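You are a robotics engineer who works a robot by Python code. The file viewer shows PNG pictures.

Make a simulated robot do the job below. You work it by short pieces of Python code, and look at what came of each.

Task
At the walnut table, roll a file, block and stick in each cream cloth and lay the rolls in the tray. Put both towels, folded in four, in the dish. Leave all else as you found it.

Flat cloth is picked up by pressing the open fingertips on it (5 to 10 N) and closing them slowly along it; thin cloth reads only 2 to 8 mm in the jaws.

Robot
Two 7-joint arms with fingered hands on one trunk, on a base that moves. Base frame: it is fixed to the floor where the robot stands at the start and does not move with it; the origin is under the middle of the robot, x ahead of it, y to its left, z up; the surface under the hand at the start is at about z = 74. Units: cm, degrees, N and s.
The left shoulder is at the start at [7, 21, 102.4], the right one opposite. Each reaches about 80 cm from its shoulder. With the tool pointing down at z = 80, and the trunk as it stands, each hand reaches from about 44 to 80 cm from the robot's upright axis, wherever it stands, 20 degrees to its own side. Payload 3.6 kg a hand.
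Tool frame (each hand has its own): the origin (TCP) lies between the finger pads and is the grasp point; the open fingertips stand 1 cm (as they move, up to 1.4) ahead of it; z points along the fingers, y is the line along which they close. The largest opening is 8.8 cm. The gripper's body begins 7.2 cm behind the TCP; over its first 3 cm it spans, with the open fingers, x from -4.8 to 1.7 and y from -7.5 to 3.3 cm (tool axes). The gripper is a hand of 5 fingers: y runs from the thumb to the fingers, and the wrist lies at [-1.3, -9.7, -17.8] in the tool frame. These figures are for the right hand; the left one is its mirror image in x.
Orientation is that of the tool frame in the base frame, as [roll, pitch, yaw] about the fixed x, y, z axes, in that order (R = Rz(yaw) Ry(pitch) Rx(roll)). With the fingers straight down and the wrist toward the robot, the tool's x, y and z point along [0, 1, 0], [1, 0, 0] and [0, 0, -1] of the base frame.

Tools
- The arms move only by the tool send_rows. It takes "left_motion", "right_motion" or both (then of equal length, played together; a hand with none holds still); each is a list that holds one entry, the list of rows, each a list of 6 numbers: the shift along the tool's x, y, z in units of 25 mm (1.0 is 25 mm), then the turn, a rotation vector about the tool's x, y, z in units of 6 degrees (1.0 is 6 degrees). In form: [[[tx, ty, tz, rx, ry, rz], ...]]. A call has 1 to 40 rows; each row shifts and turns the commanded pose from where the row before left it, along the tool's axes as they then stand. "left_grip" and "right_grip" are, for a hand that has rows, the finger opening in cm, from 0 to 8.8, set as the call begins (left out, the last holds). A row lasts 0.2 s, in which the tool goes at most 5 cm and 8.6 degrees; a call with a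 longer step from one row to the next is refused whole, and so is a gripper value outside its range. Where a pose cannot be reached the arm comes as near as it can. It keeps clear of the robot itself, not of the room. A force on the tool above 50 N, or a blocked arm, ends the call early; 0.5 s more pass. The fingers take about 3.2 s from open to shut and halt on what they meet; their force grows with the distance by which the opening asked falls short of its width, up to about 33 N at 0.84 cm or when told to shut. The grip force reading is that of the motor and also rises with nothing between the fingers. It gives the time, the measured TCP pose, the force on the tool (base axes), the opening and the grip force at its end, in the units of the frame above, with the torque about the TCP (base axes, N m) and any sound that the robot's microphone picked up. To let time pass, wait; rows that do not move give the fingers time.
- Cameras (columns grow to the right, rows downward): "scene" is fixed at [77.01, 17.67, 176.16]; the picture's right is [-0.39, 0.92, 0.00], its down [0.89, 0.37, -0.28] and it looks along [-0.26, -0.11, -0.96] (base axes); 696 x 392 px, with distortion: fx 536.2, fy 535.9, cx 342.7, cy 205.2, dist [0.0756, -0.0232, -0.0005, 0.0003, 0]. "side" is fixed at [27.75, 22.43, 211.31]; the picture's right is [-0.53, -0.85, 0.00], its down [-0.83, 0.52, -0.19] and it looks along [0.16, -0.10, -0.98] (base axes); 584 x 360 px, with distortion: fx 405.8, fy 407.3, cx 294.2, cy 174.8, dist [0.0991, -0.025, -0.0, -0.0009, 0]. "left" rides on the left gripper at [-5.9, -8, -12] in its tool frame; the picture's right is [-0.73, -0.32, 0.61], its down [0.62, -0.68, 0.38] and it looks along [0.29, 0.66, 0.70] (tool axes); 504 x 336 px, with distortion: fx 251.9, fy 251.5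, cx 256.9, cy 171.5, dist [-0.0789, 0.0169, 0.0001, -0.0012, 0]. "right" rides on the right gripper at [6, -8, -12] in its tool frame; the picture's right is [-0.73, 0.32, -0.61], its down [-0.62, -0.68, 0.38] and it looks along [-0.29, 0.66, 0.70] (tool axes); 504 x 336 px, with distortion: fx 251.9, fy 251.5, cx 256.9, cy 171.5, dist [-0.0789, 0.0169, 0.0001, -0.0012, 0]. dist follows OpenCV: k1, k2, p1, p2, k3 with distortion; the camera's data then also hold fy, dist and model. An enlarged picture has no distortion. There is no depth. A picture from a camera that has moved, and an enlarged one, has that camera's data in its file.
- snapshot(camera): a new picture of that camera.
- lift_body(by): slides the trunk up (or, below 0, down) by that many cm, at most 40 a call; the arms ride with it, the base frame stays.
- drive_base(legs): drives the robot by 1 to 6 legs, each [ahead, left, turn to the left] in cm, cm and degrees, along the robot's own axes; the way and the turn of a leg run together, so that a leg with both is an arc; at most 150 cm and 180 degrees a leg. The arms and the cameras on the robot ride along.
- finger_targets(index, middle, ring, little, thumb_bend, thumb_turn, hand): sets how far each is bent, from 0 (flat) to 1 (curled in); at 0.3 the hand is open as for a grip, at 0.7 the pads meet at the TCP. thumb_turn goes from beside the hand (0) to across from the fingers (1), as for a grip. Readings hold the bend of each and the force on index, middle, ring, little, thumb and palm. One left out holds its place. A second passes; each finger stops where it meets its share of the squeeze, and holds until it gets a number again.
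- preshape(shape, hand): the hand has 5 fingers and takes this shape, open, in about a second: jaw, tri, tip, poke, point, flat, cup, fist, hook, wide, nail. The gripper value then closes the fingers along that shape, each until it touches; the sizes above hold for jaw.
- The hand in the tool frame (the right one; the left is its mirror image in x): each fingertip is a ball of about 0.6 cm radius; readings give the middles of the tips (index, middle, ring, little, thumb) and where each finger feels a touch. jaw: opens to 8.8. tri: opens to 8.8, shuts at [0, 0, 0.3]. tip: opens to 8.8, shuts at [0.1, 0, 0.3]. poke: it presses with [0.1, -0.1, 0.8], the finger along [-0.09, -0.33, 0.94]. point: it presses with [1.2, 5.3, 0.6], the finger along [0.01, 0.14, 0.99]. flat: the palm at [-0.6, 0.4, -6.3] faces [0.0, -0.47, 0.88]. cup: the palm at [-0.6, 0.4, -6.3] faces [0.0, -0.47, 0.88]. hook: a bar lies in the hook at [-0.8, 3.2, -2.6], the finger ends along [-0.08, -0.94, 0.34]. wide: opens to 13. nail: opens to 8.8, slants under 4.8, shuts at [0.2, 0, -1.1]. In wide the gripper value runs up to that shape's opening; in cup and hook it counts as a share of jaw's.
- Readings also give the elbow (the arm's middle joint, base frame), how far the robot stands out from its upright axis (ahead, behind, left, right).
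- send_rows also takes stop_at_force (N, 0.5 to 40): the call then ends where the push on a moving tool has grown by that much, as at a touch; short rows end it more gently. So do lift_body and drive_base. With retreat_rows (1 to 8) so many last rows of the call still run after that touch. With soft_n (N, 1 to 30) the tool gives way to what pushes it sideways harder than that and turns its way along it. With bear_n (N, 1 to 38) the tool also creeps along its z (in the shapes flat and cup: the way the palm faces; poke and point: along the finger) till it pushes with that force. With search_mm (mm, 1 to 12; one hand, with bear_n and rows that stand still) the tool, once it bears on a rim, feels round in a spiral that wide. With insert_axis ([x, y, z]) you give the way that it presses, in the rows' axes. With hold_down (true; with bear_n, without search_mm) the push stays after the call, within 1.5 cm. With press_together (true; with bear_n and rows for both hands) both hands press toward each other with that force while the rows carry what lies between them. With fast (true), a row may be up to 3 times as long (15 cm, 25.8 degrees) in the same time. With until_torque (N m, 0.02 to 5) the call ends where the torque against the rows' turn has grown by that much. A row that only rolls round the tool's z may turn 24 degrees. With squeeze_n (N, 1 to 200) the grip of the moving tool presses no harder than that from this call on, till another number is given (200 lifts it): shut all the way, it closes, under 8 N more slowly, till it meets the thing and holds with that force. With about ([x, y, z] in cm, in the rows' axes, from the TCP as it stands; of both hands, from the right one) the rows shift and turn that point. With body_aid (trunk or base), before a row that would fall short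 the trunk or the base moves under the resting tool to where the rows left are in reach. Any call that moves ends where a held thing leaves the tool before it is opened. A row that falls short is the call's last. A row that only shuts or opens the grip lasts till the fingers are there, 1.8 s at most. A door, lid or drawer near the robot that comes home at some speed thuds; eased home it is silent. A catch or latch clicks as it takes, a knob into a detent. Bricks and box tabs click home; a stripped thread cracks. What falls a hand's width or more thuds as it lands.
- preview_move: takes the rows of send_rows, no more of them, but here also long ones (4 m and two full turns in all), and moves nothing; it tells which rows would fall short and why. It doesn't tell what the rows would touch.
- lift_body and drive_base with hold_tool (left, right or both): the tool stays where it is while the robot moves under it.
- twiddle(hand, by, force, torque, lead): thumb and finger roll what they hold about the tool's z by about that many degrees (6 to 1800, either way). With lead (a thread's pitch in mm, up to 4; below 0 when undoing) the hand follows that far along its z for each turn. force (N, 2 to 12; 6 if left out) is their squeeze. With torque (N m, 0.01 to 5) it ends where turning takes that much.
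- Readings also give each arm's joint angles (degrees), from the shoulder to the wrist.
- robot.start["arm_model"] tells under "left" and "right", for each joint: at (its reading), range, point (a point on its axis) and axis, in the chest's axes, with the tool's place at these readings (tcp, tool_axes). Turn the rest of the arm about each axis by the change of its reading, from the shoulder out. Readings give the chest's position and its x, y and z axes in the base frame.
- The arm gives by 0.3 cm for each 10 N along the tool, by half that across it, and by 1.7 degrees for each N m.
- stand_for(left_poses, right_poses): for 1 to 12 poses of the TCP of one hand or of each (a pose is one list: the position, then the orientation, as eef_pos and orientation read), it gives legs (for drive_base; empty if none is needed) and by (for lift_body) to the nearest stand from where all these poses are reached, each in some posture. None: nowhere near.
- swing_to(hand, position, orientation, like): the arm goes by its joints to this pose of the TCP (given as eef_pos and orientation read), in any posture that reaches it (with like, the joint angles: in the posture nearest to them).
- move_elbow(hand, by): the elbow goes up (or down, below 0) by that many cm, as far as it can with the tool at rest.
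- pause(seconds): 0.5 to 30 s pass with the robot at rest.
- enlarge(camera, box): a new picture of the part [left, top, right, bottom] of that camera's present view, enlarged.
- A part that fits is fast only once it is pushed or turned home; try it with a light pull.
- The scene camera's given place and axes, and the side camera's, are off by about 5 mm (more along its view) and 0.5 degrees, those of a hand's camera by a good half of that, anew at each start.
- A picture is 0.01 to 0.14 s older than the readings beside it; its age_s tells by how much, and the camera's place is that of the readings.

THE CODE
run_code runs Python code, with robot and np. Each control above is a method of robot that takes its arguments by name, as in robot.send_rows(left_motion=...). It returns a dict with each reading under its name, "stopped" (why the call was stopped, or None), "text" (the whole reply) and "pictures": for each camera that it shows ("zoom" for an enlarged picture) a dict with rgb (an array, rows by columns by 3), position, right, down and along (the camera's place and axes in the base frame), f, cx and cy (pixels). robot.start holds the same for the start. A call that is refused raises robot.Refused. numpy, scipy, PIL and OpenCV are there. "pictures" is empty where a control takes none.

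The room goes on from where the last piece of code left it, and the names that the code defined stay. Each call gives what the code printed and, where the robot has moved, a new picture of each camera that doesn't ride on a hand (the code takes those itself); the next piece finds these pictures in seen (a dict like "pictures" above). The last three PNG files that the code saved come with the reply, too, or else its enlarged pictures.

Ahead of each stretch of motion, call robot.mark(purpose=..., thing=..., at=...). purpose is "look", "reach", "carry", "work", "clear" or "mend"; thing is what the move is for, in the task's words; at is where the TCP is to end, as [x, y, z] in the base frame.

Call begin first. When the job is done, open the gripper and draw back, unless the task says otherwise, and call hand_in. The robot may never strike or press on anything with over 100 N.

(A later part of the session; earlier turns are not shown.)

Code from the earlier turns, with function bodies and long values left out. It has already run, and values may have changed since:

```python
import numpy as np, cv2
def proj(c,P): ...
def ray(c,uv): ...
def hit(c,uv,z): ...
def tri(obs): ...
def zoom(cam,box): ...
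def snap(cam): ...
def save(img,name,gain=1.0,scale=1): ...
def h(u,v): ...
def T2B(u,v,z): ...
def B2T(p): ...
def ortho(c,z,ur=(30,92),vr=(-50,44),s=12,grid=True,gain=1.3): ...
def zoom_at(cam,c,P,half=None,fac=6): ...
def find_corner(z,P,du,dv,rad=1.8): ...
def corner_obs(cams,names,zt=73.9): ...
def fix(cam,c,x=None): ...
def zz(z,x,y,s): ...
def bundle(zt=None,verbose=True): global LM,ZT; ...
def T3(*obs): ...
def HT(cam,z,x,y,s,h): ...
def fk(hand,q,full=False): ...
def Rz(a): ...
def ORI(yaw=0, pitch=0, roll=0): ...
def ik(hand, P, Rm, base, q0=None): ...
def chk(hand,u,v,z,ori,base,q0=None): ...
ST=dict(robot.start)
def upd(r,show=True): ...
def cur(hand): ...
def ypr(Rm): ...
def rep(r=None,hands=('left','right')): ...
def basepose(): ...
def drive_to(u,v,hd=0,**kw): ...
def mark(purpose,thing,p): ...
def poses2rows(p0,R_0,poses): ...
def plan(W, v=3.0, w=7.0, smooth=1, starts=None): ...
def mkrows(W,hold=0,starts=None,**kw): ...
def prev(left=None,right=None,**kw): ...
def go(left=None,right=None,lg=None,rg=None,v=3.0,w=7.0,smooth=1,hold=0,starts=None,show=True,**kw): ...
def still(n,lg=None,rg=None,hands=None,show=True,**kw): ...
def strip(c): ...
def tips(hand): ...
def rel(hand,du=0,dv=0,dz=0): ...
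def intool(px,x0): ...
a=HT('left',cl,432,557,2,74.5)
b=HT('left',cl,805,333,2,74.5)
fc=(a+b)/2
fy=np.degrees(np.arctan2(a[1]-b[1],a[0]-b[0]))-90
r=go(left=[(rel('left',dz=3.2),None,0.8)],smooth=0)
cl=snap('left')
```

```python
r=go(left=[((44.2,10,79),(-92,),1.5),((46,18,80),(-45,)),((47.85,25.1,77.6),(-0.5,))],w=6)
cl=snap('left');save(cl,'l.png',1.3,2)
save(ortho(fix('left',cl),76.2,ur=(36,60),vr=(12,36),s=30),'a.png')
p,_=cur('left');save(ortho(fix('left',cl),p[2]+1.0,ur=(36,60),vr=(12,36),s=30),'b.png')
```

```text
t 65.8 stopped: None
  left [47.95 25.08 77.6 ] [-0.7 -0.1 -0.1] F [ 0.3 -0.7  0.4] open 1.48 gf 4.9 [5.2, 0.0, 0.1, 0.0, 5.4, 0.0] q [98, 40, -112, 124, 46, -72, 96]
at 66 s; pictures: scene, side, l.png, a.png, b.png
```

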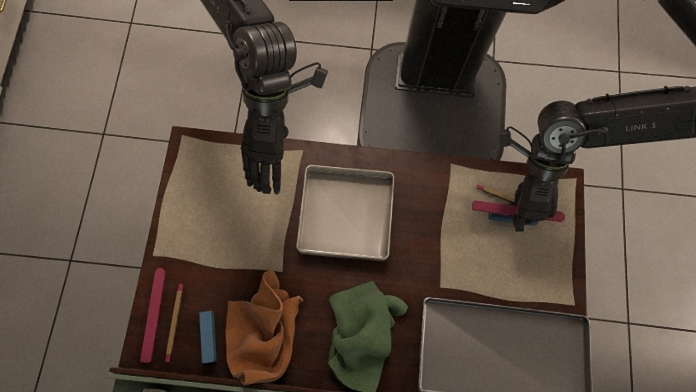

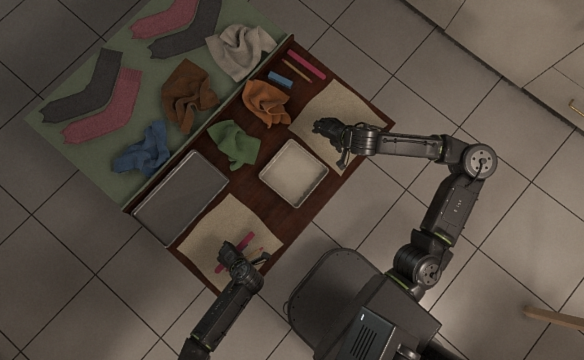

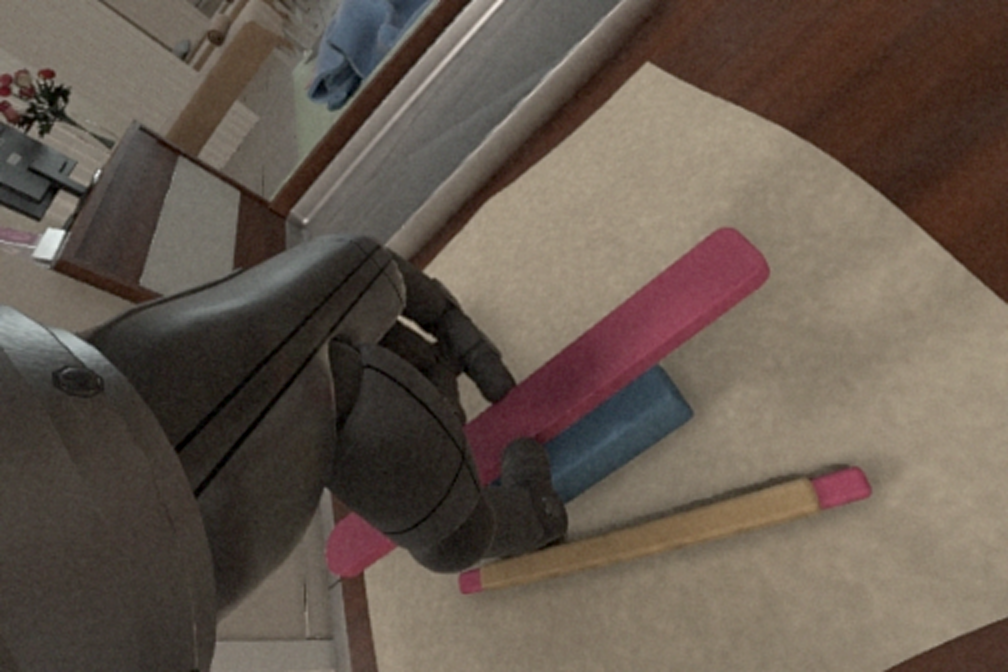

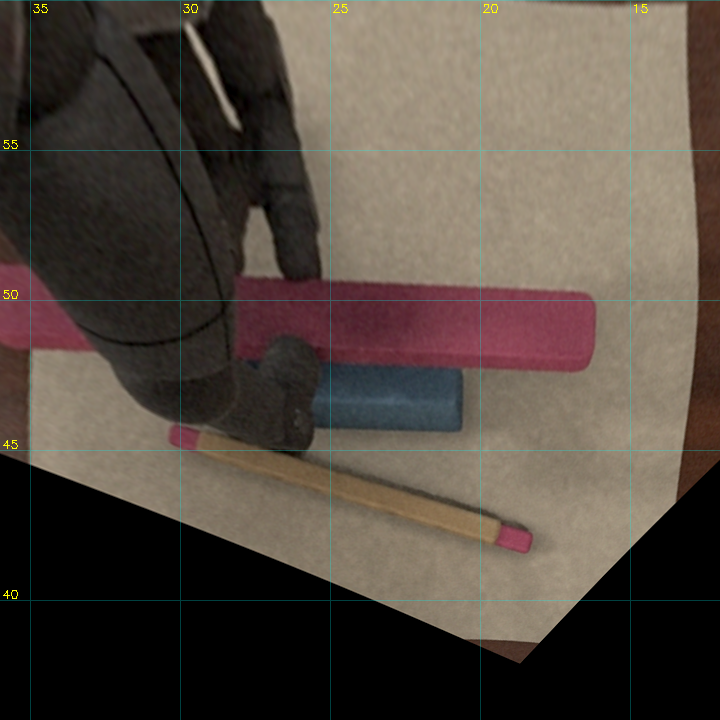

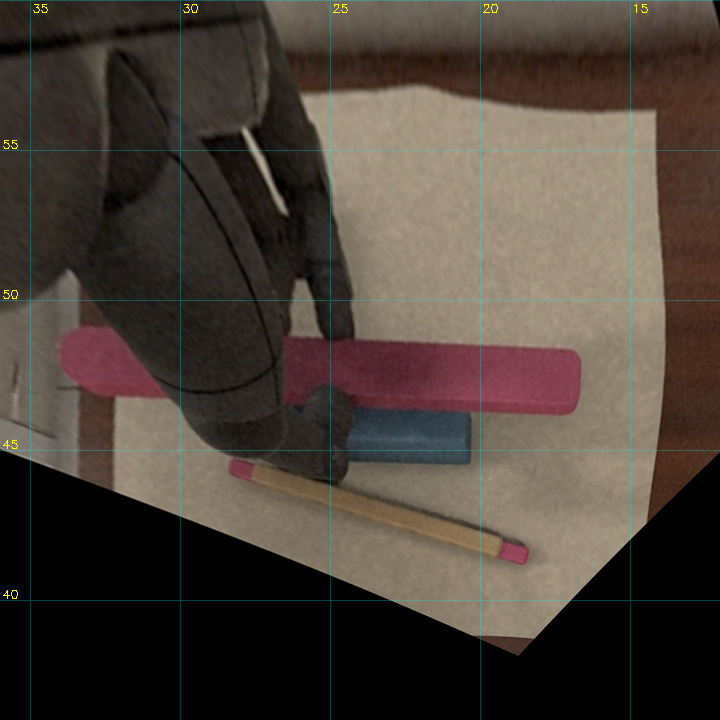

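```python
r=go(left=[((47.8,24.9,76.4),(1.6,))],v=0.8,show=False)
r=go(left=[((47.8,24.9,75.45),(1.6,))],v=0.25,smooth=0,stop_at_force=3)
print(r.get('left_touch'))
mark('clear','file',(47.8,24.9,78))
r=still(4,lg=3.2,show=False)
r=go(left=[(rel('left',dz=2.5),None,1.0)])
cl=snap('left');save(cl,'l.png',1.3,2)
save(ortho(fix('left',cl),74.6,ur=(36,60),vr=(12,36),s=30),'a.png')
```

```text
t 68.7 stopped: stopped in row 4 (left hand): the force on the tool changed by as much as was asked; the commanded pose now lies on the row's line, as far along as the tool got
  left [47.81 24.95 75.71] [ 1.6 -0.1  0.2] F [ 0.7 -0.3  1.7] open 1.48 gf 4.5 [5.8, 0.1, 0.0, 0.0, 5.1, 0.0] q [98, 37, -116, 123, 44, -71, 102]
[[-0.25, 0.74, -0.77], None, None, None, [-0.26, -1.1, -1.08]]
t 72.0 stopped: None
  left [47.78 24.88 78.17] [ 1.6 -0.1  0.2] F [ 0.7 -0.8 -0.4] open 3.26 gf 0.1 [0.0, 0.1, 0.0, 0.1, 0.0, 0.0] q [100, 38, -114, 124, 48, -73, 100]
at 72 s; pictures: scene, side, l.png, a.png
```

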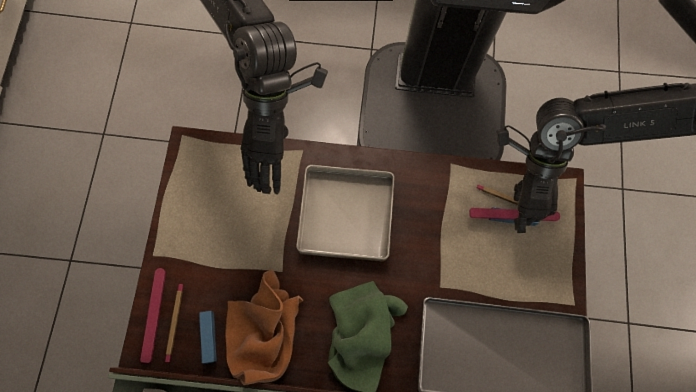

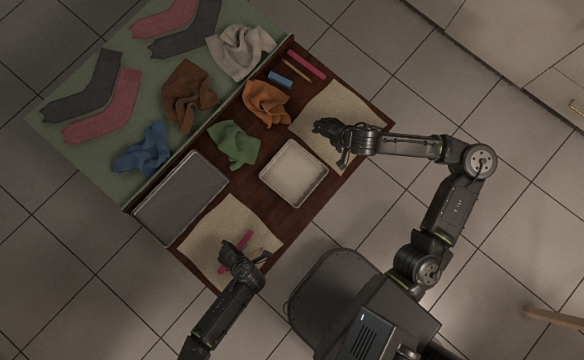

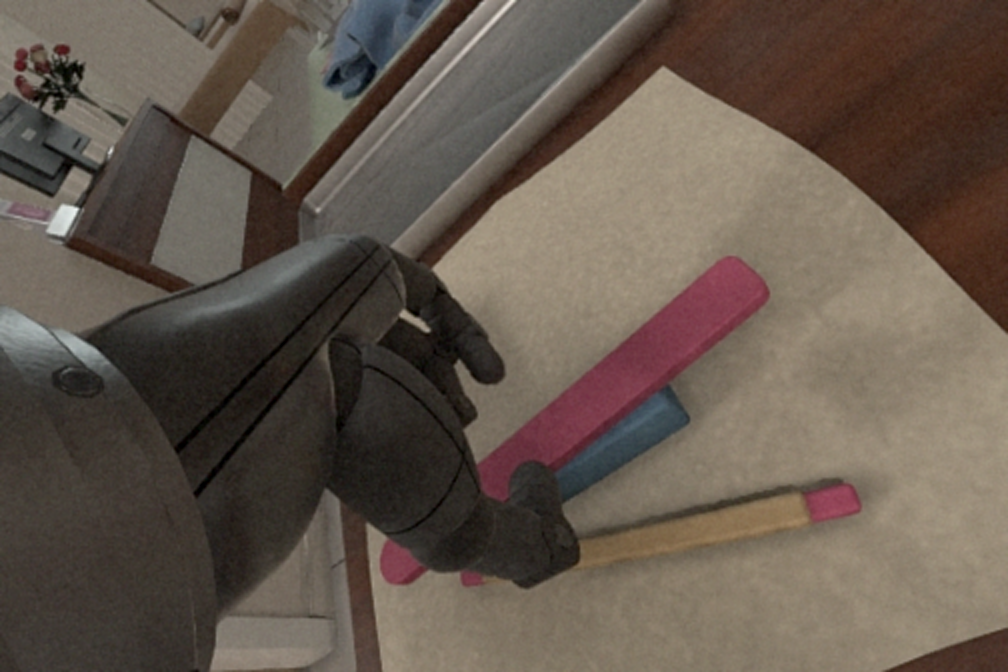

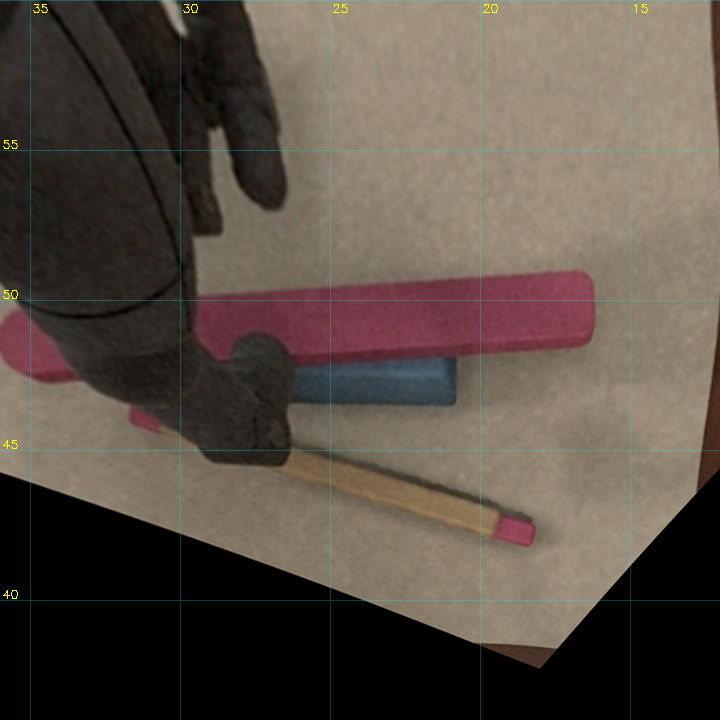

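```python
mark('mend','stick',(50.0,24.3,75.4))
r=upd(robot.preshape(shape='tri',hand='left'),False);print(ST['left_fingertips'])
r=go(left=[((47.2,23.9,77),(0,-4),1.2),((47.2,23.9,75.42),(0,-4),0.8)])
print(tips('left').round(2))
r=go(left=[((49.95,24.3,75.42),(0,-4),0.5)])
print(tips('left').round(2))
cl=snap('left');save(cl,'l.png',1.3,2)
save(ortho(fix('left',cl),74.6,ur=(36,60),vr=(12,36),s=30),'a.png')
```

```text
[[-0.69, 4.94, 0.38], [0.74, 4.58, 0.43], [2.07, -0.69, -4.71], [2.97, -0.65, -5.2], [-0.1, -4.9, 0.24]]
t 74.6 stopped: None
  left [47.16 23.94 75.48] [ 0.1 -3.7  0.1] F [ 0.1 -0.3  1. ] open 8.7 gf 0.1 [0.1, 0.1, 0.1, 0.0, 0.0, 0.0] q [99, 35, -120, 125, 38, -72, 107]
[[52.   23.24 75.5 ]
 [52.17 24.66 75.38]
 [46.17 26.02 80.13]
 [46.17 26.92 80.62]
 [42.09 23.98 75.03]]
t 76.5 stopped: None
  left [49.91 24.28 75.35] [ 0.1 -4.1  0. ] F [-0.2 -0.8  0.4] open 8.7 gf 0.1 [0.0, 0.0, 0.1, 0.1, 0.1, 0.0] q [98, 34, -120, 120, 39, -69, 104]
[[54.75 23.58 75.41]
 [54.92 25.   75.29]
 [48.88 26.35 80.  ]
 [48.89 27.25 80.49]
 [44.84 24.33 74.87]]
at 76 s; pictures: scene, side, l.png, a.png
```

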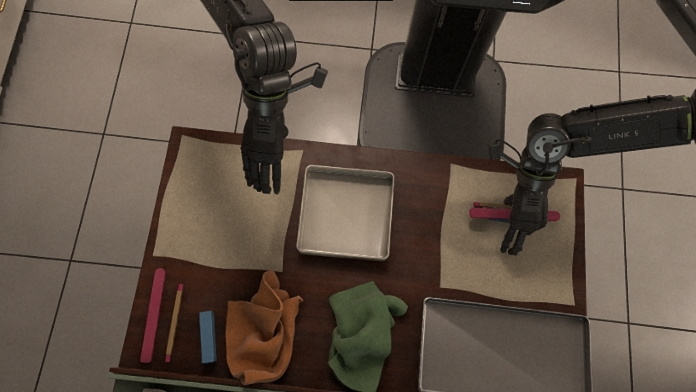

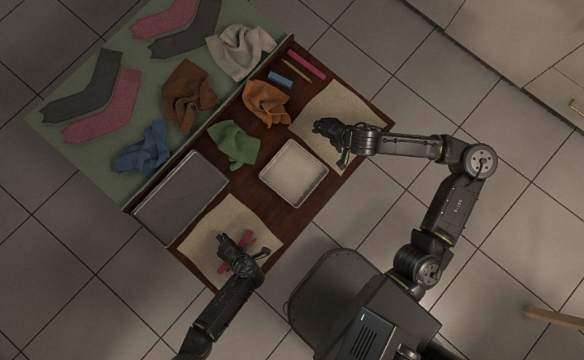

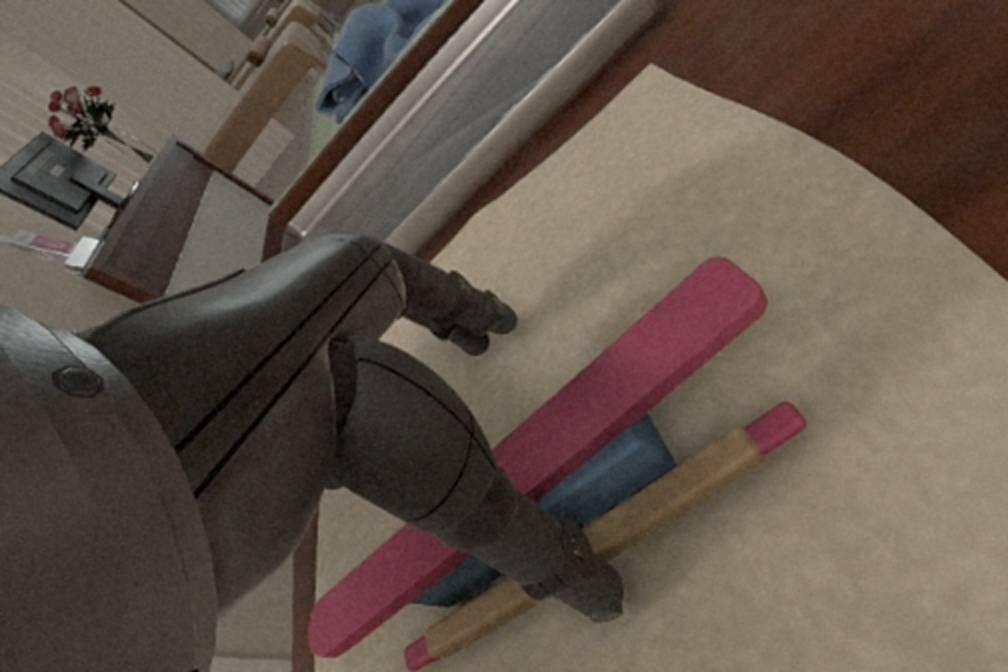

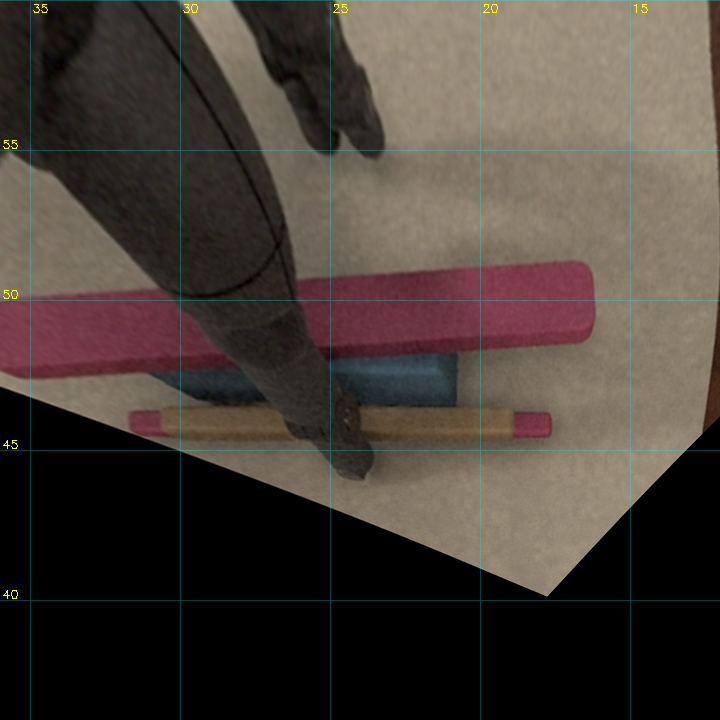

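```python
r=go(left=[((50.0,25.0,75.4),(0,-4),0.4),((51.3,25.0,75.4),(0,-4),0.35)],smooth=0)
cl=snap('left');save(cl,'l.png',1.3,2)
save(ortho(fix('left',cl),74.6,ur=(36,60),vr=(12,36),s=30),'a.png')
save(ortho(fix('scene',zoom('scene',[420,150,600,310])),74.1,ur=(34,70),vr=(8,42),s=22),'b.png')
for base in [(0.3,15.1,0,102.4),(0.3,15.1,0,108),(0.3,22,0,108),(0.3,25,0,106)]:
    print(base)
    for u,z,pt in ((40.5,75,0),(49,78,30),(49,78,45),(61,75,0),(43,76,-20)):
        chk('left',u,35.3,z,(0,pt),base,ST['left_joint angles']);chk('right',u,14.8,z,(0,pt),base,[100,20,-120,120,50,-65,110])
```

```text
t 78.0 stopped: None
  left [51.31 24.96 75.43] [-0.4 -4.  -0.1] F [ 0.1 -0.   0.2] open 8.7 gf 0.1 [0.1, 0.1, 0.1, 0.1, 0.0, 0.1] q [100, 35, -120, 118, 40, -65, 102]
(0.3, 15.1, 0, 102.4)
left (40.5, 35.3, 75) (0, 0) err 0.0 0.0 [ 103.   63. -129.  141.   32.  -66.   95.] elbow [ 23.  62. 104.]
right (40.5, 14.8, 75) (0, 0) err 0.0 0.0 [ 110.    9. -127.  126.   50.  -71.  130.] elbow [ 37.  -9. 111.]
left (49, 35.3, 78) (0, 30) err 0.0 0.0 [ 100.   47. -111.  101.   89.  -71.   53.] elbow [ 30.  57. 105.]
right (49, 14.8, 78) (0, 30) err 0.0 0.0 [  99.   16. -109.   89.   92.  -71.   72.] elbow [ 37. -12. 106.]
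left (49, 35.3, 78) (0, 45) err 0.0 0.0 [ 107.   36. -127.   85.  113.  -72.   39.] elbow [ 33.  52. 109.]
right (49, 14.8, 78) (0, 45) err 0.0 0.0 [ 103.    8. -121.   72.  119.  -72.   54.] elbow [ 37.  -8. 108.]
left (61, 35.3, 75) (0, 0) err 0.0 0.0 [ 100.   41. -122.   93.   57.  -45.   72.] elbow [ 32.  54. 105.]
right (61, 14.8, 75) (0, 0) err 0.0 0.0 [  96.   11. -118.   81.   60.  -56.   87.] elbow [ 38.  -9. 105.]
left (43, 35.3, 76) (0, -20) err 0.5 0.4 [  98.   62. -134.  142.    1.  -73.  109.] elbow [ 24.  62. 103.]
right (43, 14.8, 76) (0, -20) err 0.0 0.1 [ 121.  -13. -143.  128.   40.  -75.  160.] elbow [ 34.   2. 116.]
(0.3, 15.1, 0, 108)
left (40.5, 35.3, 75) (0, 0) err 0.0 0.0 [  95.   59. -132.  135.   21.  -64.  102.] elbow [ 25.  61. 108.]
right (40.5, 14.8, 75) (0, 0) err 0.0 0.0 [ 101.    7. -132.  122.   42.  -71.  133.] elbow [ 38.  -7. 112.]
left (49, 35.3, 78) (0, 30) err 0.0 0.0 [  93.   46. -112.   98.   83.  -66.   54.] elbow [ 30.  56. 108.]
right (49, 14.8, 78) (0, 30) err 0.0 0.0 [  90.   16. -108.   86.   84.  -70.   72.] elbow [ 37. -12. 107.]
left (49, 35.3, 78) (0, 45) err 0.0 0.0 [  95.   37. -119.   82.  104.  -71.   40.] elbow [ 33.  52. 109.]
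right (49, 14.8, 78) (0, 45) err 0.0 0.0 [  93.    8. -116.   69.  110.  -71.   55.] elbow [ 38.  -8. 108.]
left (61, 35.3, 75) (0, 0) err 0.0 0.0 [  94.   38. -125.   89.   50.  -40.   79.] elbow [ 33.  53. 108.]
right (61, 14.8, 75) (0, 0) err 0.0 0.0 [  91.    9. -121.   76.   55.  -52.   90.] elbow [ 38.  -8. 107.]
left (43, 35.3, 76) (0, -20) err 0.0 0.0 [  76.   62. -121.  136.   -9.  -72.  107.] elbow [ 23.  62. 103.]
right (43, 14.8, 76) (0, -20) err 0.2 1.6 [ 108.  -10. -145.  122.   34.  -79.  157.] elbow [ 36.   1. 115.]
(0.3, 22, 0, 108)
left (40.5, 35.3, 75) (0, 0) err 0.0 0.0 [  95.   40. -132.  134.   25.  -71.  115.] elbow [ 32.  61. 109.]
right (40.5, 14.8, 75) (0, 0) err 0.0 0.0 [ 101.   21. -136.  129.   33.  -71.  129.] elbow [ 36.  -8. 112.]
left (49, 35.3, 78) (0, 30) err 0.0 0.0 [  92.   37. -110.   97.   82.  -68.   63.] elbow [ 33.  59. 108.]
right (49, 14.8, 78) (0, 30) err 0.0 0.0 [  92.   27. -111.   93.   84.  -67.   69.] elbow [ 36. -10. 108.]
left (49, 35.3, 78) (0, 45) err 0.0 0.0 [  94.   28. -117.   81.  105.  -71.   48.] elbow [ 35.  55. 109.]
right (49, 14.8, 78) (0, 45) err 0.0 0.0 [  93.   19. -116.   77.  106.  -71.   52.] elbow [ 37.  -7. 109.]
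left (61, 35.3, 75) (0, 0) err 0.0 0.0 [  92.   30. -122.   88.   49.  -46.   84.] elbow [ 35.  56. 107.]
right (61, 14.8, 75) (0, 0) err 0.0 0.0 [  93.   19. -125.   84.   52.  -48.   90.] elbow [ 37.  -7. 108.]
left (43, 35.3, 76) (0, -20) err 0.0 0.0 [  1.  34. -38. 134. -16. -74.  52.] elbow [10. 58. 82.]
right (43, 14.8, 76) (0, -20) err 0.6 4.9 [ 104.   13. -145.  129.   19.  -79.  145.] elbow [ 37.  -4. 113.]
(0.3, 25, 0, 106)
left (40.5, 35.3, 75) (0, 0) err 0.0 0.0 [ 102.   31. -134.  134.   32.  -71.  123.] elbow [ 34.  60. 110.]
right (40.5, 14.8, 75) (0, 0) err 0.0 0.0 [ 103.   30. -135.  134.   32.  -71.  123.] elbow [ 34. -10. 110.]
left (49, 35.3, 78) (0, 30) err 0.0 0.0 [  92.   33. -108.   97.   84.  -71.   65.] elbow [ 34.  60. 106.]
right (49, 14.8, 78) (0, 30) err 0.0 0.0 [  95.   32. -111.   96.   86.  -68.   66.] elbow [ 35. -10. 107.]
left (49, 35.3, 78) (0, 45) err 0.0 0.0 [  97.   24. -118.   81.  108.  -71.   50.] elbow [ 36.  56. 109.]
right (49, 14.8, 78) (0, 45) err 0.0 0.0 [  98.   24. -119.   81.  109.  -71.   50.] elbow [ 36.  -6. 109.]
left (61, 35.3, 75) (0, 0) err 0.0 0.0 [  93.   26. -119.   88.   52.  -50.   84.] elbow [ 36.  57. 106.]
right (61, 14.8, 75) (0, 0) err 0.0 0.0 [  97.   24. -125.   88.   54.  -47.   88.] elbow [ 36.  -6. 108.]
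left (43, 35.3, 76) (0, -20) err 0.5 4.2 [ 106.   23. -145.  135.   13.  -79.  139.] elbow [ 35.  57. 112.]
right (43, 14.8, 76) (0, -20) err 0.5 4.3 [ 106.   23. -145.  135.   14.  -79.  139.] elbow [ 36.  -6. 112.]
at 78 s; pictures: scene, side, l.png, a.png, b.png
```

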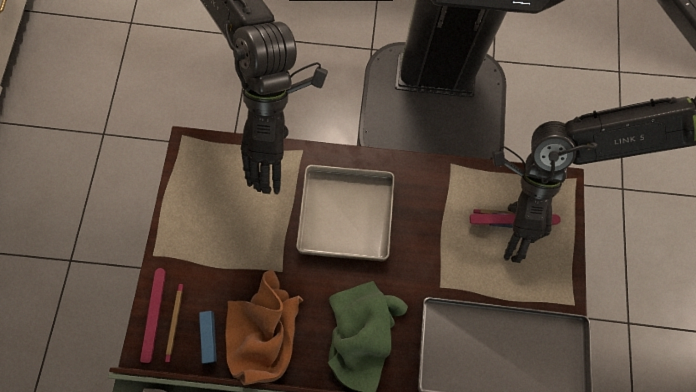

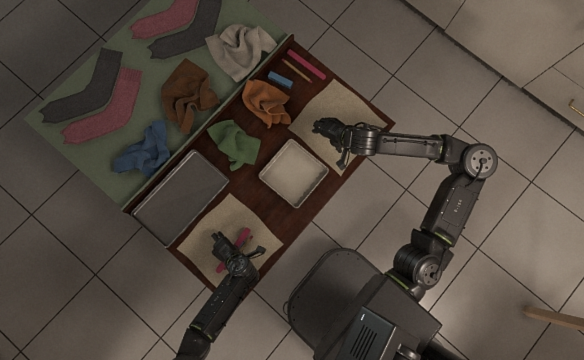

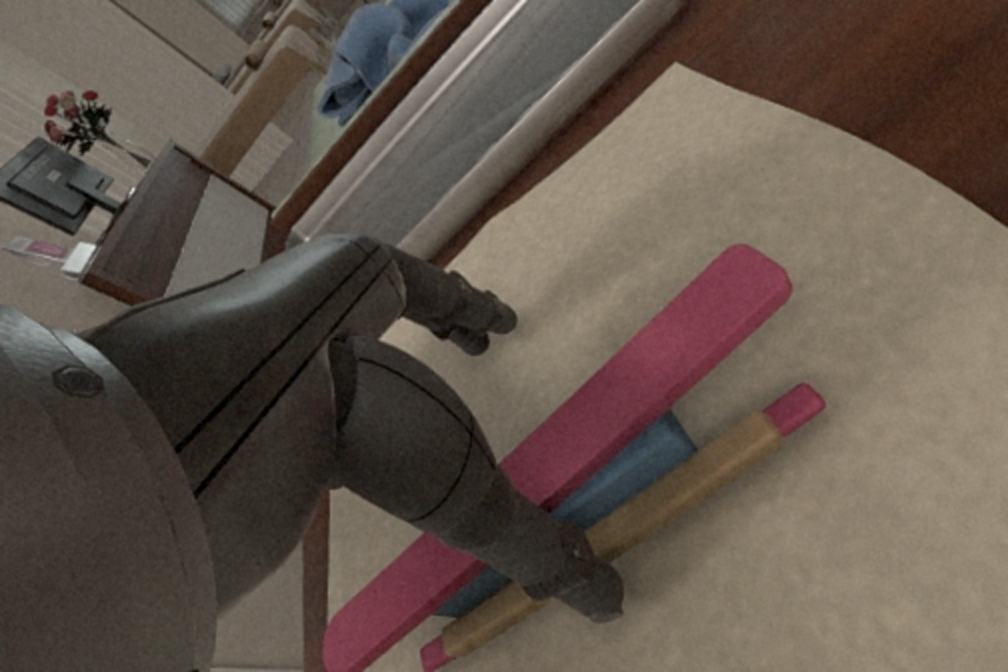

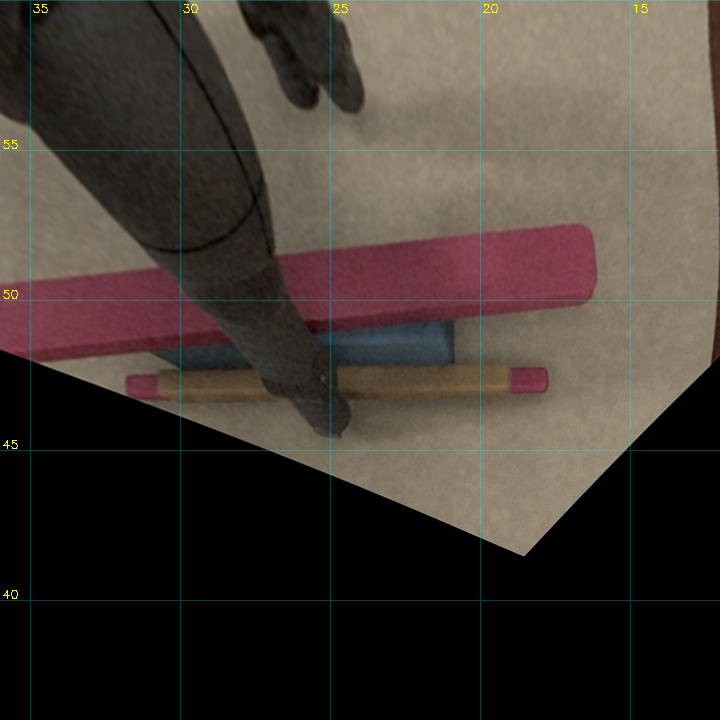

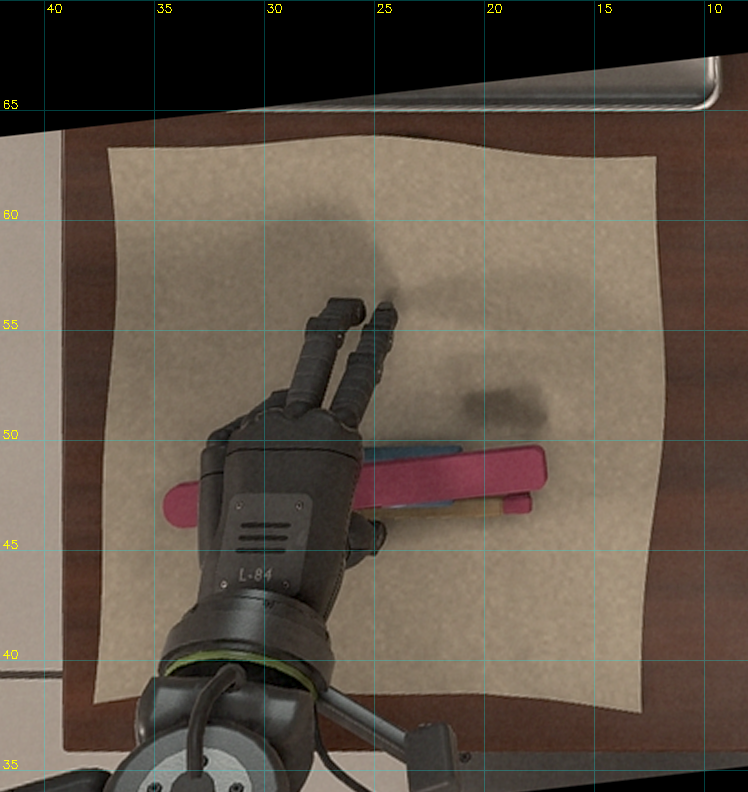

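```python
mark('clear','stick',(50.8,25,82))
r=go(left=[(rel('left',du=-0.6,dz=0.6),None,0.6)],smooth=0,show=False)
r=upd(robot.lift_body(by=6),False)
r=upd(robot.preshape(shape='tri',hand='right'),False)
mark('reach','cream cloth',(40.7,35.6,75))
Wl=[((43,34,82),(0,)),((40.7,35.6,79),(0,)),((40.7,35.6,76.3),(0,),1.2)]
Wr=[((43,10,85),(0,)),((40.45,14.7,79),(0,)),((40.45,14.7,76.3),(0,),1.2)]
prev(left=Wl,right=Wr,v=4)
r=go(left=Wl,right=Wr,lg=2.4,rg=2.4,v=4)
def hv(ur,vr,z=74.1,s=30):
    cl=snap('left');cr=snap('right');save(np.hstack([cl['rgb'],cr['rgb']]),'h.png',1.3,1.5);return cl,cr
cl,cr=hv(0,0)
save(np.hstack([ortho(fix('left',cl),74.1,ur=(34,52),vr=(25,41),s=30),ortho(fix('right',cr),74.1,ur=(34,52),vr=(9,25),s=30)]),'a.png')
print(tips('left').round(2));print(tips('right').round(2))
```

```text
15 rows; every row is in reach
left fingertips at the last pose, as now bent (base frame): [[33.7, 46.4, 76.1], [33.5, 47.8, 76.0], [27.7, 47.5, 81.1], [27.4, 48.3, 81.6], [24.0, 44.2, 76.3]]
right fingertips at the last pose, as now bent (base frame): [[39.1, 27.6, 76.1], [39.6, 26.3, 76.0], [34.7, 23.3, 80.5], [34.8, 22.3, 81.1], [29.9, 24.1, 76.2]]
t 85.7 stopped: None
  left [40.68 35.55 76.37] [ 0.1 -0.2  0.1] F [ 0.6 -0.2  0.8] open 2.33 gf 0.1 [0.0, 0.0, 0.1, 0.1, 0.0, 0.0] q [91, 62, -125, 137, 23, -66, 97]
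  right [40.48 14.67 76.29] [-0.1  0.1  0. ] F [ 0.8 -0.   0.6] open 2.48 gf 0.1 [0.1, 0.1, 0.0, 0.0, 0.0, 0.0] q [100, 10, -128, 123, 42, -74, 130]
[[42.48 34.82 75.98]
 [42.49 36.31 76.08]
 [39.97 37.63 81.07]
 [40.01 38.53 81.56]
 [38.76 35.56 76.05]]
[[42.3  15.46 76.  ]
 [42.27 14.02 76.04]
 [39.88 12.6  81.02]
 [39.84 11.69 81.49]
 [38.65 14.73 76.1 ]]
at 86 s; pictures: scene, side, h.png, a.png
```

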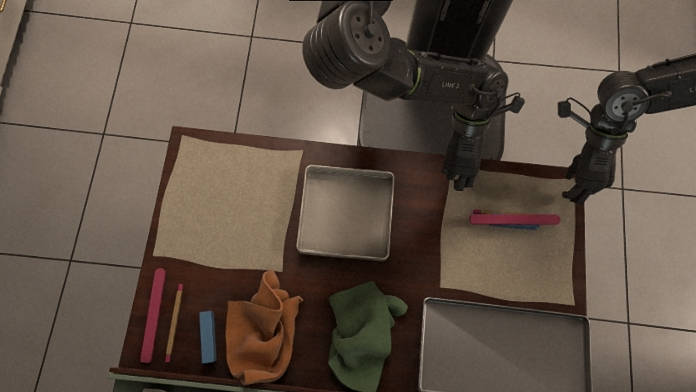

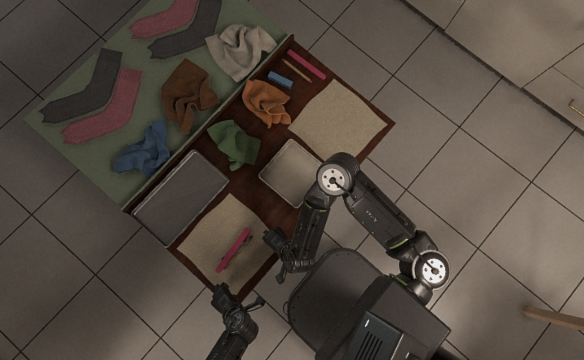

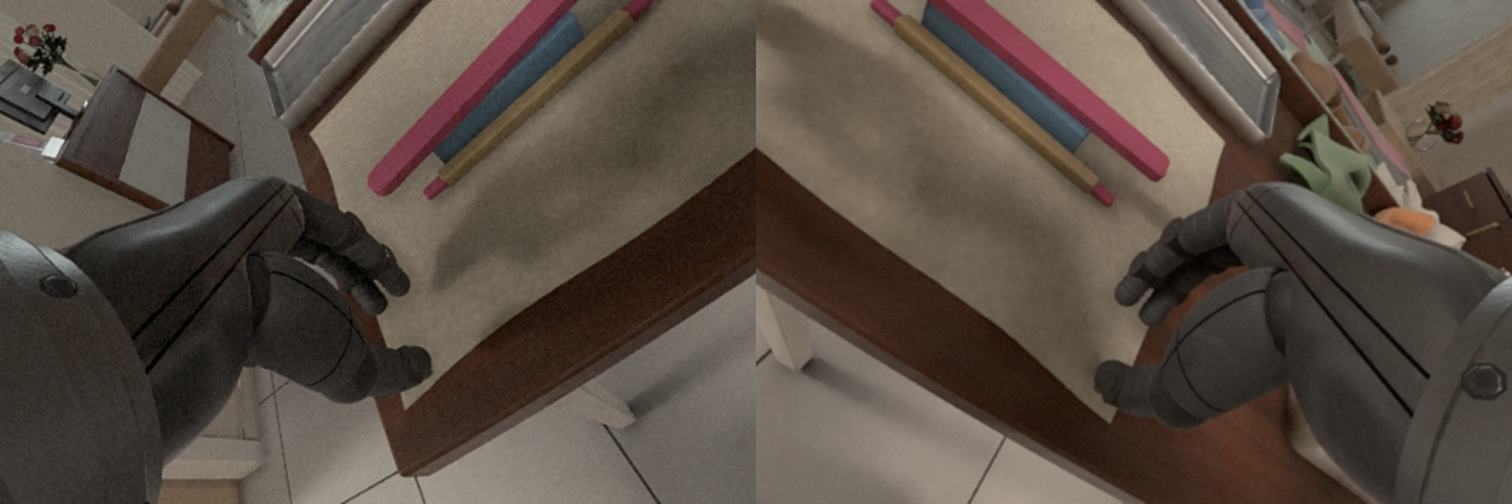

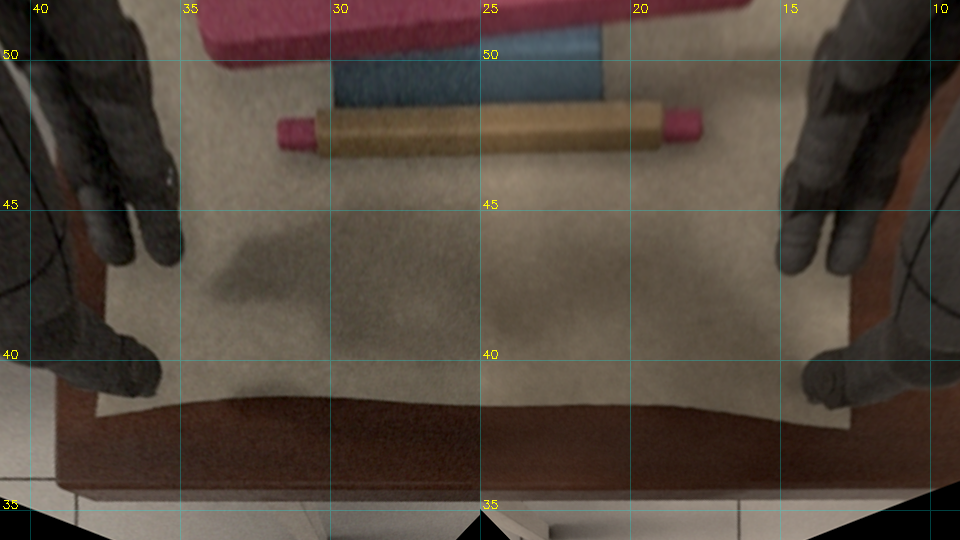

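```python
r=go(left=[((41.0,35.55,75.2),(0,))],right=[((40.5,14.7,75.2),(0,))],v=0.6,smooth=0)
r=still(4,hands=['left','right'],bear_n=6)
print(r.get('left_touch'),r.get('right_touch'))
r=still(10,lg=0,rg=0,bear_n=6,squeeze_n=7.5)
print(ST['left_fingertips'],r.get('left_touch'));print(ST['right_fingertips'],r.get('right_touch'))
cl,cr=hv(0,0)
save(zoom('scene',[420,150,600,260]),'b.png',1.3,1.5)
```

```text
t 86.8 stopped: None
  left [41.   35.57 75.18] [ 0.   0.4 -0.2] F [-0.1 -0.5  0.7] open 2.33 gf 0.1 [0.1, 0.0, 0.0, 0.1, 0.0, 0.0] q [89, 60, -125, 134, 22, -65, 98]
  right [40.47 14.69 75.19] [-0.1  0.1  0.1] F [ 0.8 -0.9  0.3] open 2.48 gf 0.0 [0.0, 0.0, 0.1, 0.0, 0.0, 0.0] q [98, 10, -129, 122, 41, -74, 130]
t 88.3 stopped: None
  left [41.01 35.57 74.99] [ 0.   0.2 -0.1] F [ 0.3 -1.   6.1] open 2.52 gf 0.0 [0.0, 0.1, 0.0, 0.0, 0.4, 0.0] q [89, 60, -125, 134, 22, -65, 98]
  right [40.49 14.69 75.07] [-0.  -0.2 -0.1] F [1. 1. 8.] open 2.26 gf 0.0 [0.0, 0.1, 0.0, 0.0, 0.0, 0.0] q [98, 10, -129, 122, 40, -74, 130]
None None
t 91.9 stopped: None
  left [41.   35.49 75.06] [ 0.   0.2 -0.1] F [ 0.2 -1.2  7. ] open 0.0 gf 7.6 [0.1, 0.0, 0.0, 0.0, 0.0, 0.0] q [89, 60, -125, 134, 22, -65, 98]
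  right [40.49 14.65 75.2 ] [ 0.  -0.2  0. ] F [0.1 0.8 5.3] open 0.0 gf 7.9 [0.1, 0.0, 0.1, 0.1, 0.0, 0.0] q [98, 10, -129, 122, 40, -74, 130]
[[-0.71, 0.34, 0.39], [0.72, 0.28, 0.39], [2.09, -0.4, -5.55], [3.13, -0.49, -5.85], [-0.07, -0.76, 0.25]] None
[[0.73, -0.21, 0.18], [-0.57, 0.26, 0.51], [-2.08, -0.46, -5.46], [-3.1, -0.51, -5.96], [-0.04, -0.56, 0.45]] None
at 92 s; pictures: scene, side, h.png, b.png
```

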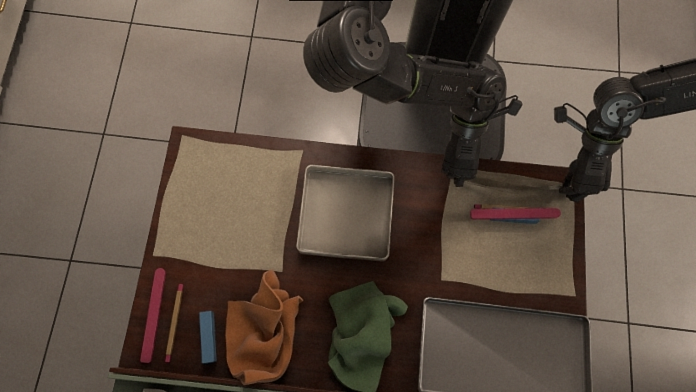

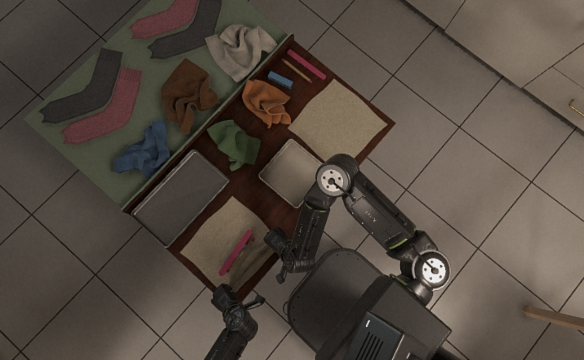

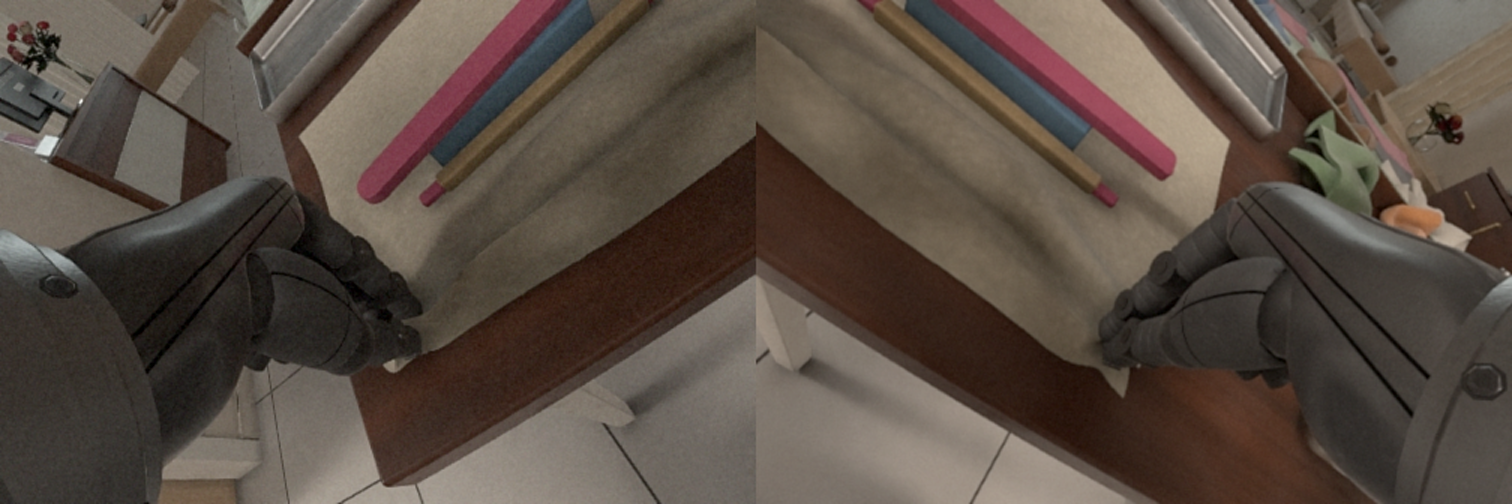

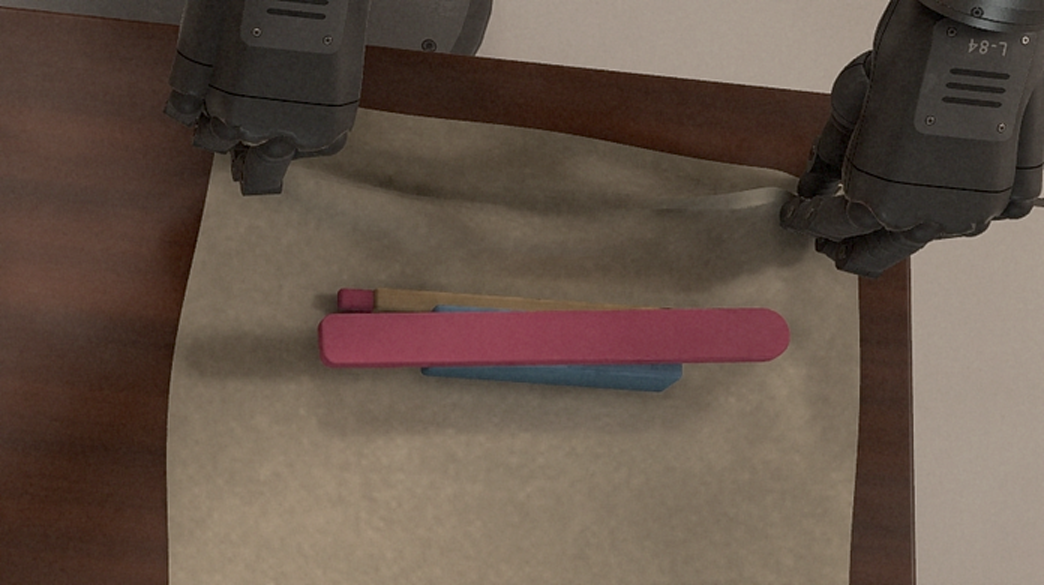

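```python
mark('work','cream cloth',(49,35.5,78))
r=go(left=[((41.3,35.5,76.2),(0,3)),((42.6,35.5,77.6),(0,10))],right=[((40.9,14.7,76.2),(0,3)),((42.4,14.7,77.6),(0,10))],v=0.6,w=3)
cl,cr=hv(0,0)
save(zoom('scene',[420,150,600,260]),'b.png',1.3,1.5)
```

```text
t 94.0 stopped: None
  left [42.63 35.53 77.4 ] [ 0.1 10.2 -0.1] F [ 0.  -1.4 -0.5] open 0.0 gf 7.3 [0.0, 0.0, 0.0, 0.0, 0.1, 0.1] q [96, 58, -122, 129, 46, -62, 85]
  right [42.42 14.73 77.33] [-0.1  9.9  0.2] F [-0.1  0.3  0. ] open 0.0 gf 7.4 [0.0, 0.0, 0.0, 0.0, 0.0, 0.0] q [102, 14, -125, 116, 56, -65, 115]
at 95 s; pictures: scene, side, h.png, b.png
```

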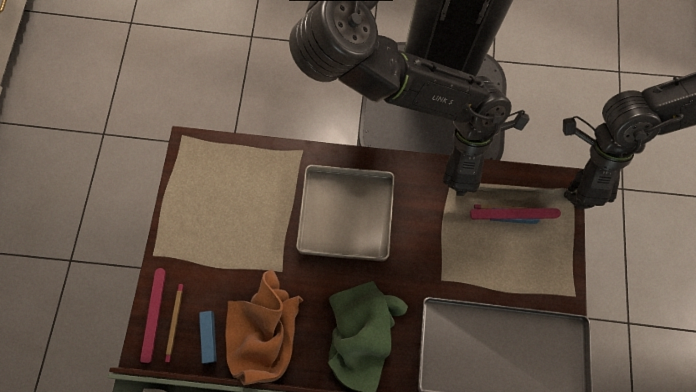

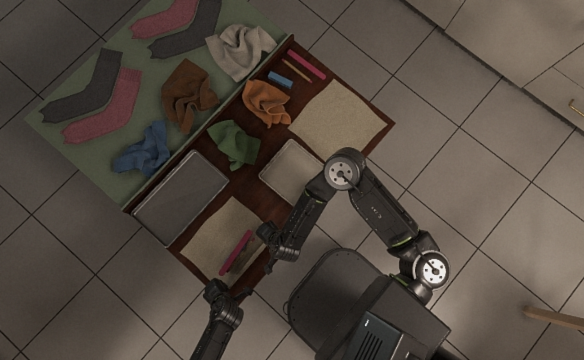

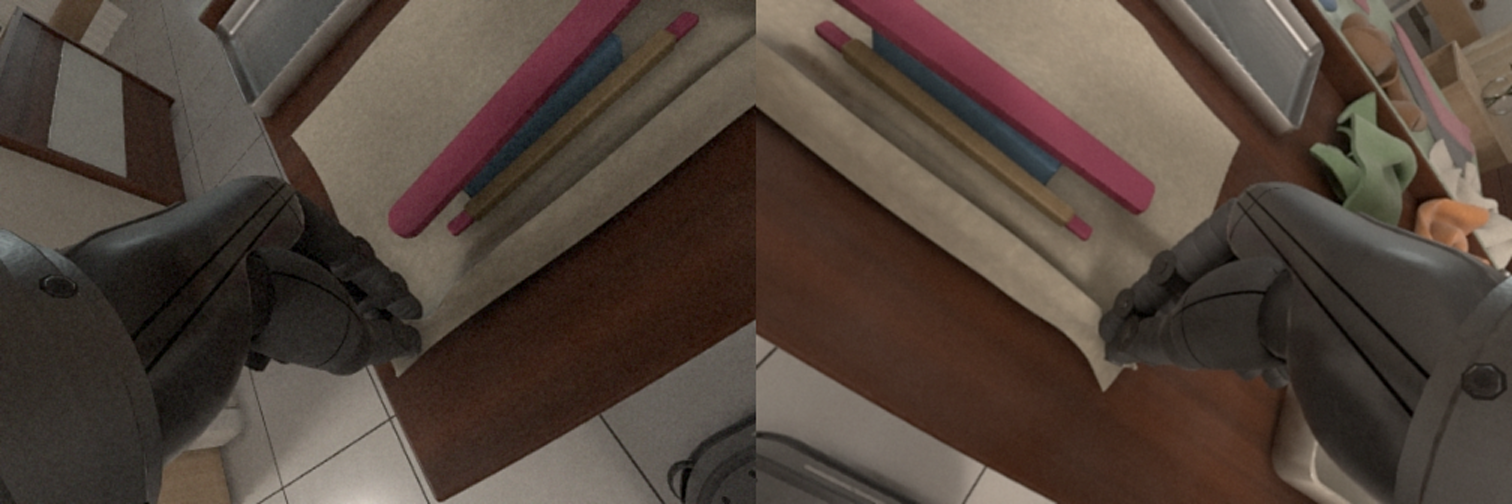

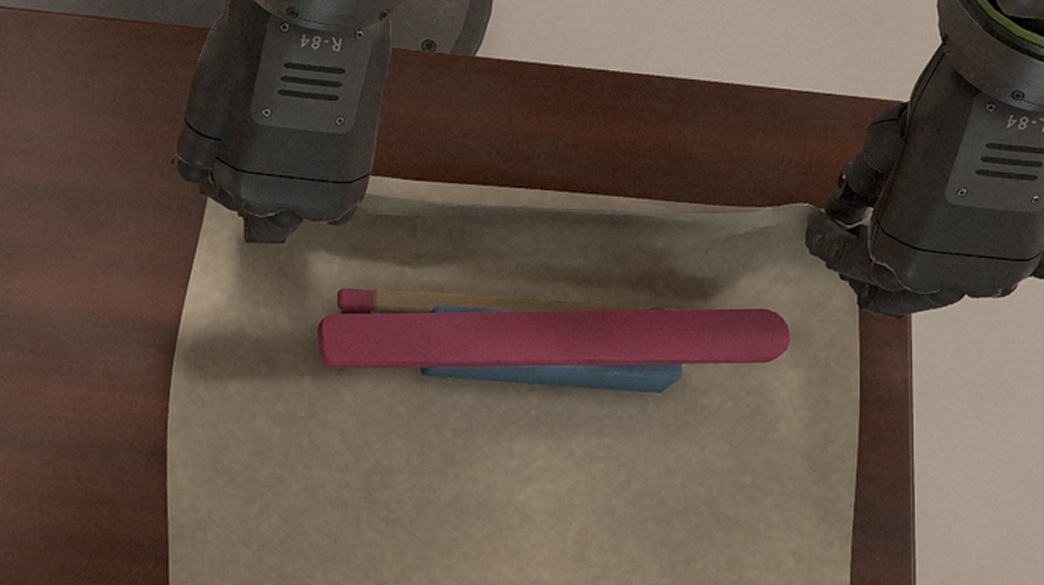

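```python
Wl=[((44,35.6,78.7),(0,18)),((46,35.7,79.2),(0,28)),((48,35.7,78.9),(0,38))]
Wr=[((44,14.6,78.7),(0,18)),((46,14.6,79.2),(0,28)),((48.2,14.6,78.9),(0,38))]
prev(left=Wl,right=Wr,v=0.7,w=3.5)
r=go(left=Wl,right=Wr,v=0.7,w=3.5)
cl,cr=hv(0,0)
save(zoom('scene',[420,150,600,260]),'b.png',1.3,1.5)
save(zoom('side',[170,200,300,300]),'c.png',1.3,1.5)
```

```text
12 rows; every row is in reach
left fingertips at the last pose, as now bent (base frame): [[36.1, 47.3, 78.5], [35.7, 48.5, 78.4], [38.2, 50.8, 83.5], [38.1, 51.8, 83.8], [35.1, 47.7, 79.1]]
right fingertips at the last pose, as now bent (base frame): [[41.6, 28.4, 78.8], [42.3, 27.0, 78.2], [45.6, 26.6, 83.4], [46.1, 25.7, 83.8], [41.4, 27.5, 78.9]]
t 98.2 stopped: None
  left [47.93 35.72 78.93] [ 0.2 37.7  0.1] F [-1.1 -3.8  1.3] open 0.0 gf 7.1 [0.0, 0.1, 0.0, 0.0, 0.0, 0.0] q [98, 43, -118, 95, 95, -68, 49]
  right [48.19 14.6  78.86] [ 0.3 38.2 -0.3] F [0.5 2.6 0.1] open 0.0 gf 7.7 [0.0, 0.1, 0.0, 0.0, 0.0, 0.0] q [96, 12, -117, 82, 102, -66, 65]
at 98 s; pictures: scene, side, h.png, b.png, c.png
```

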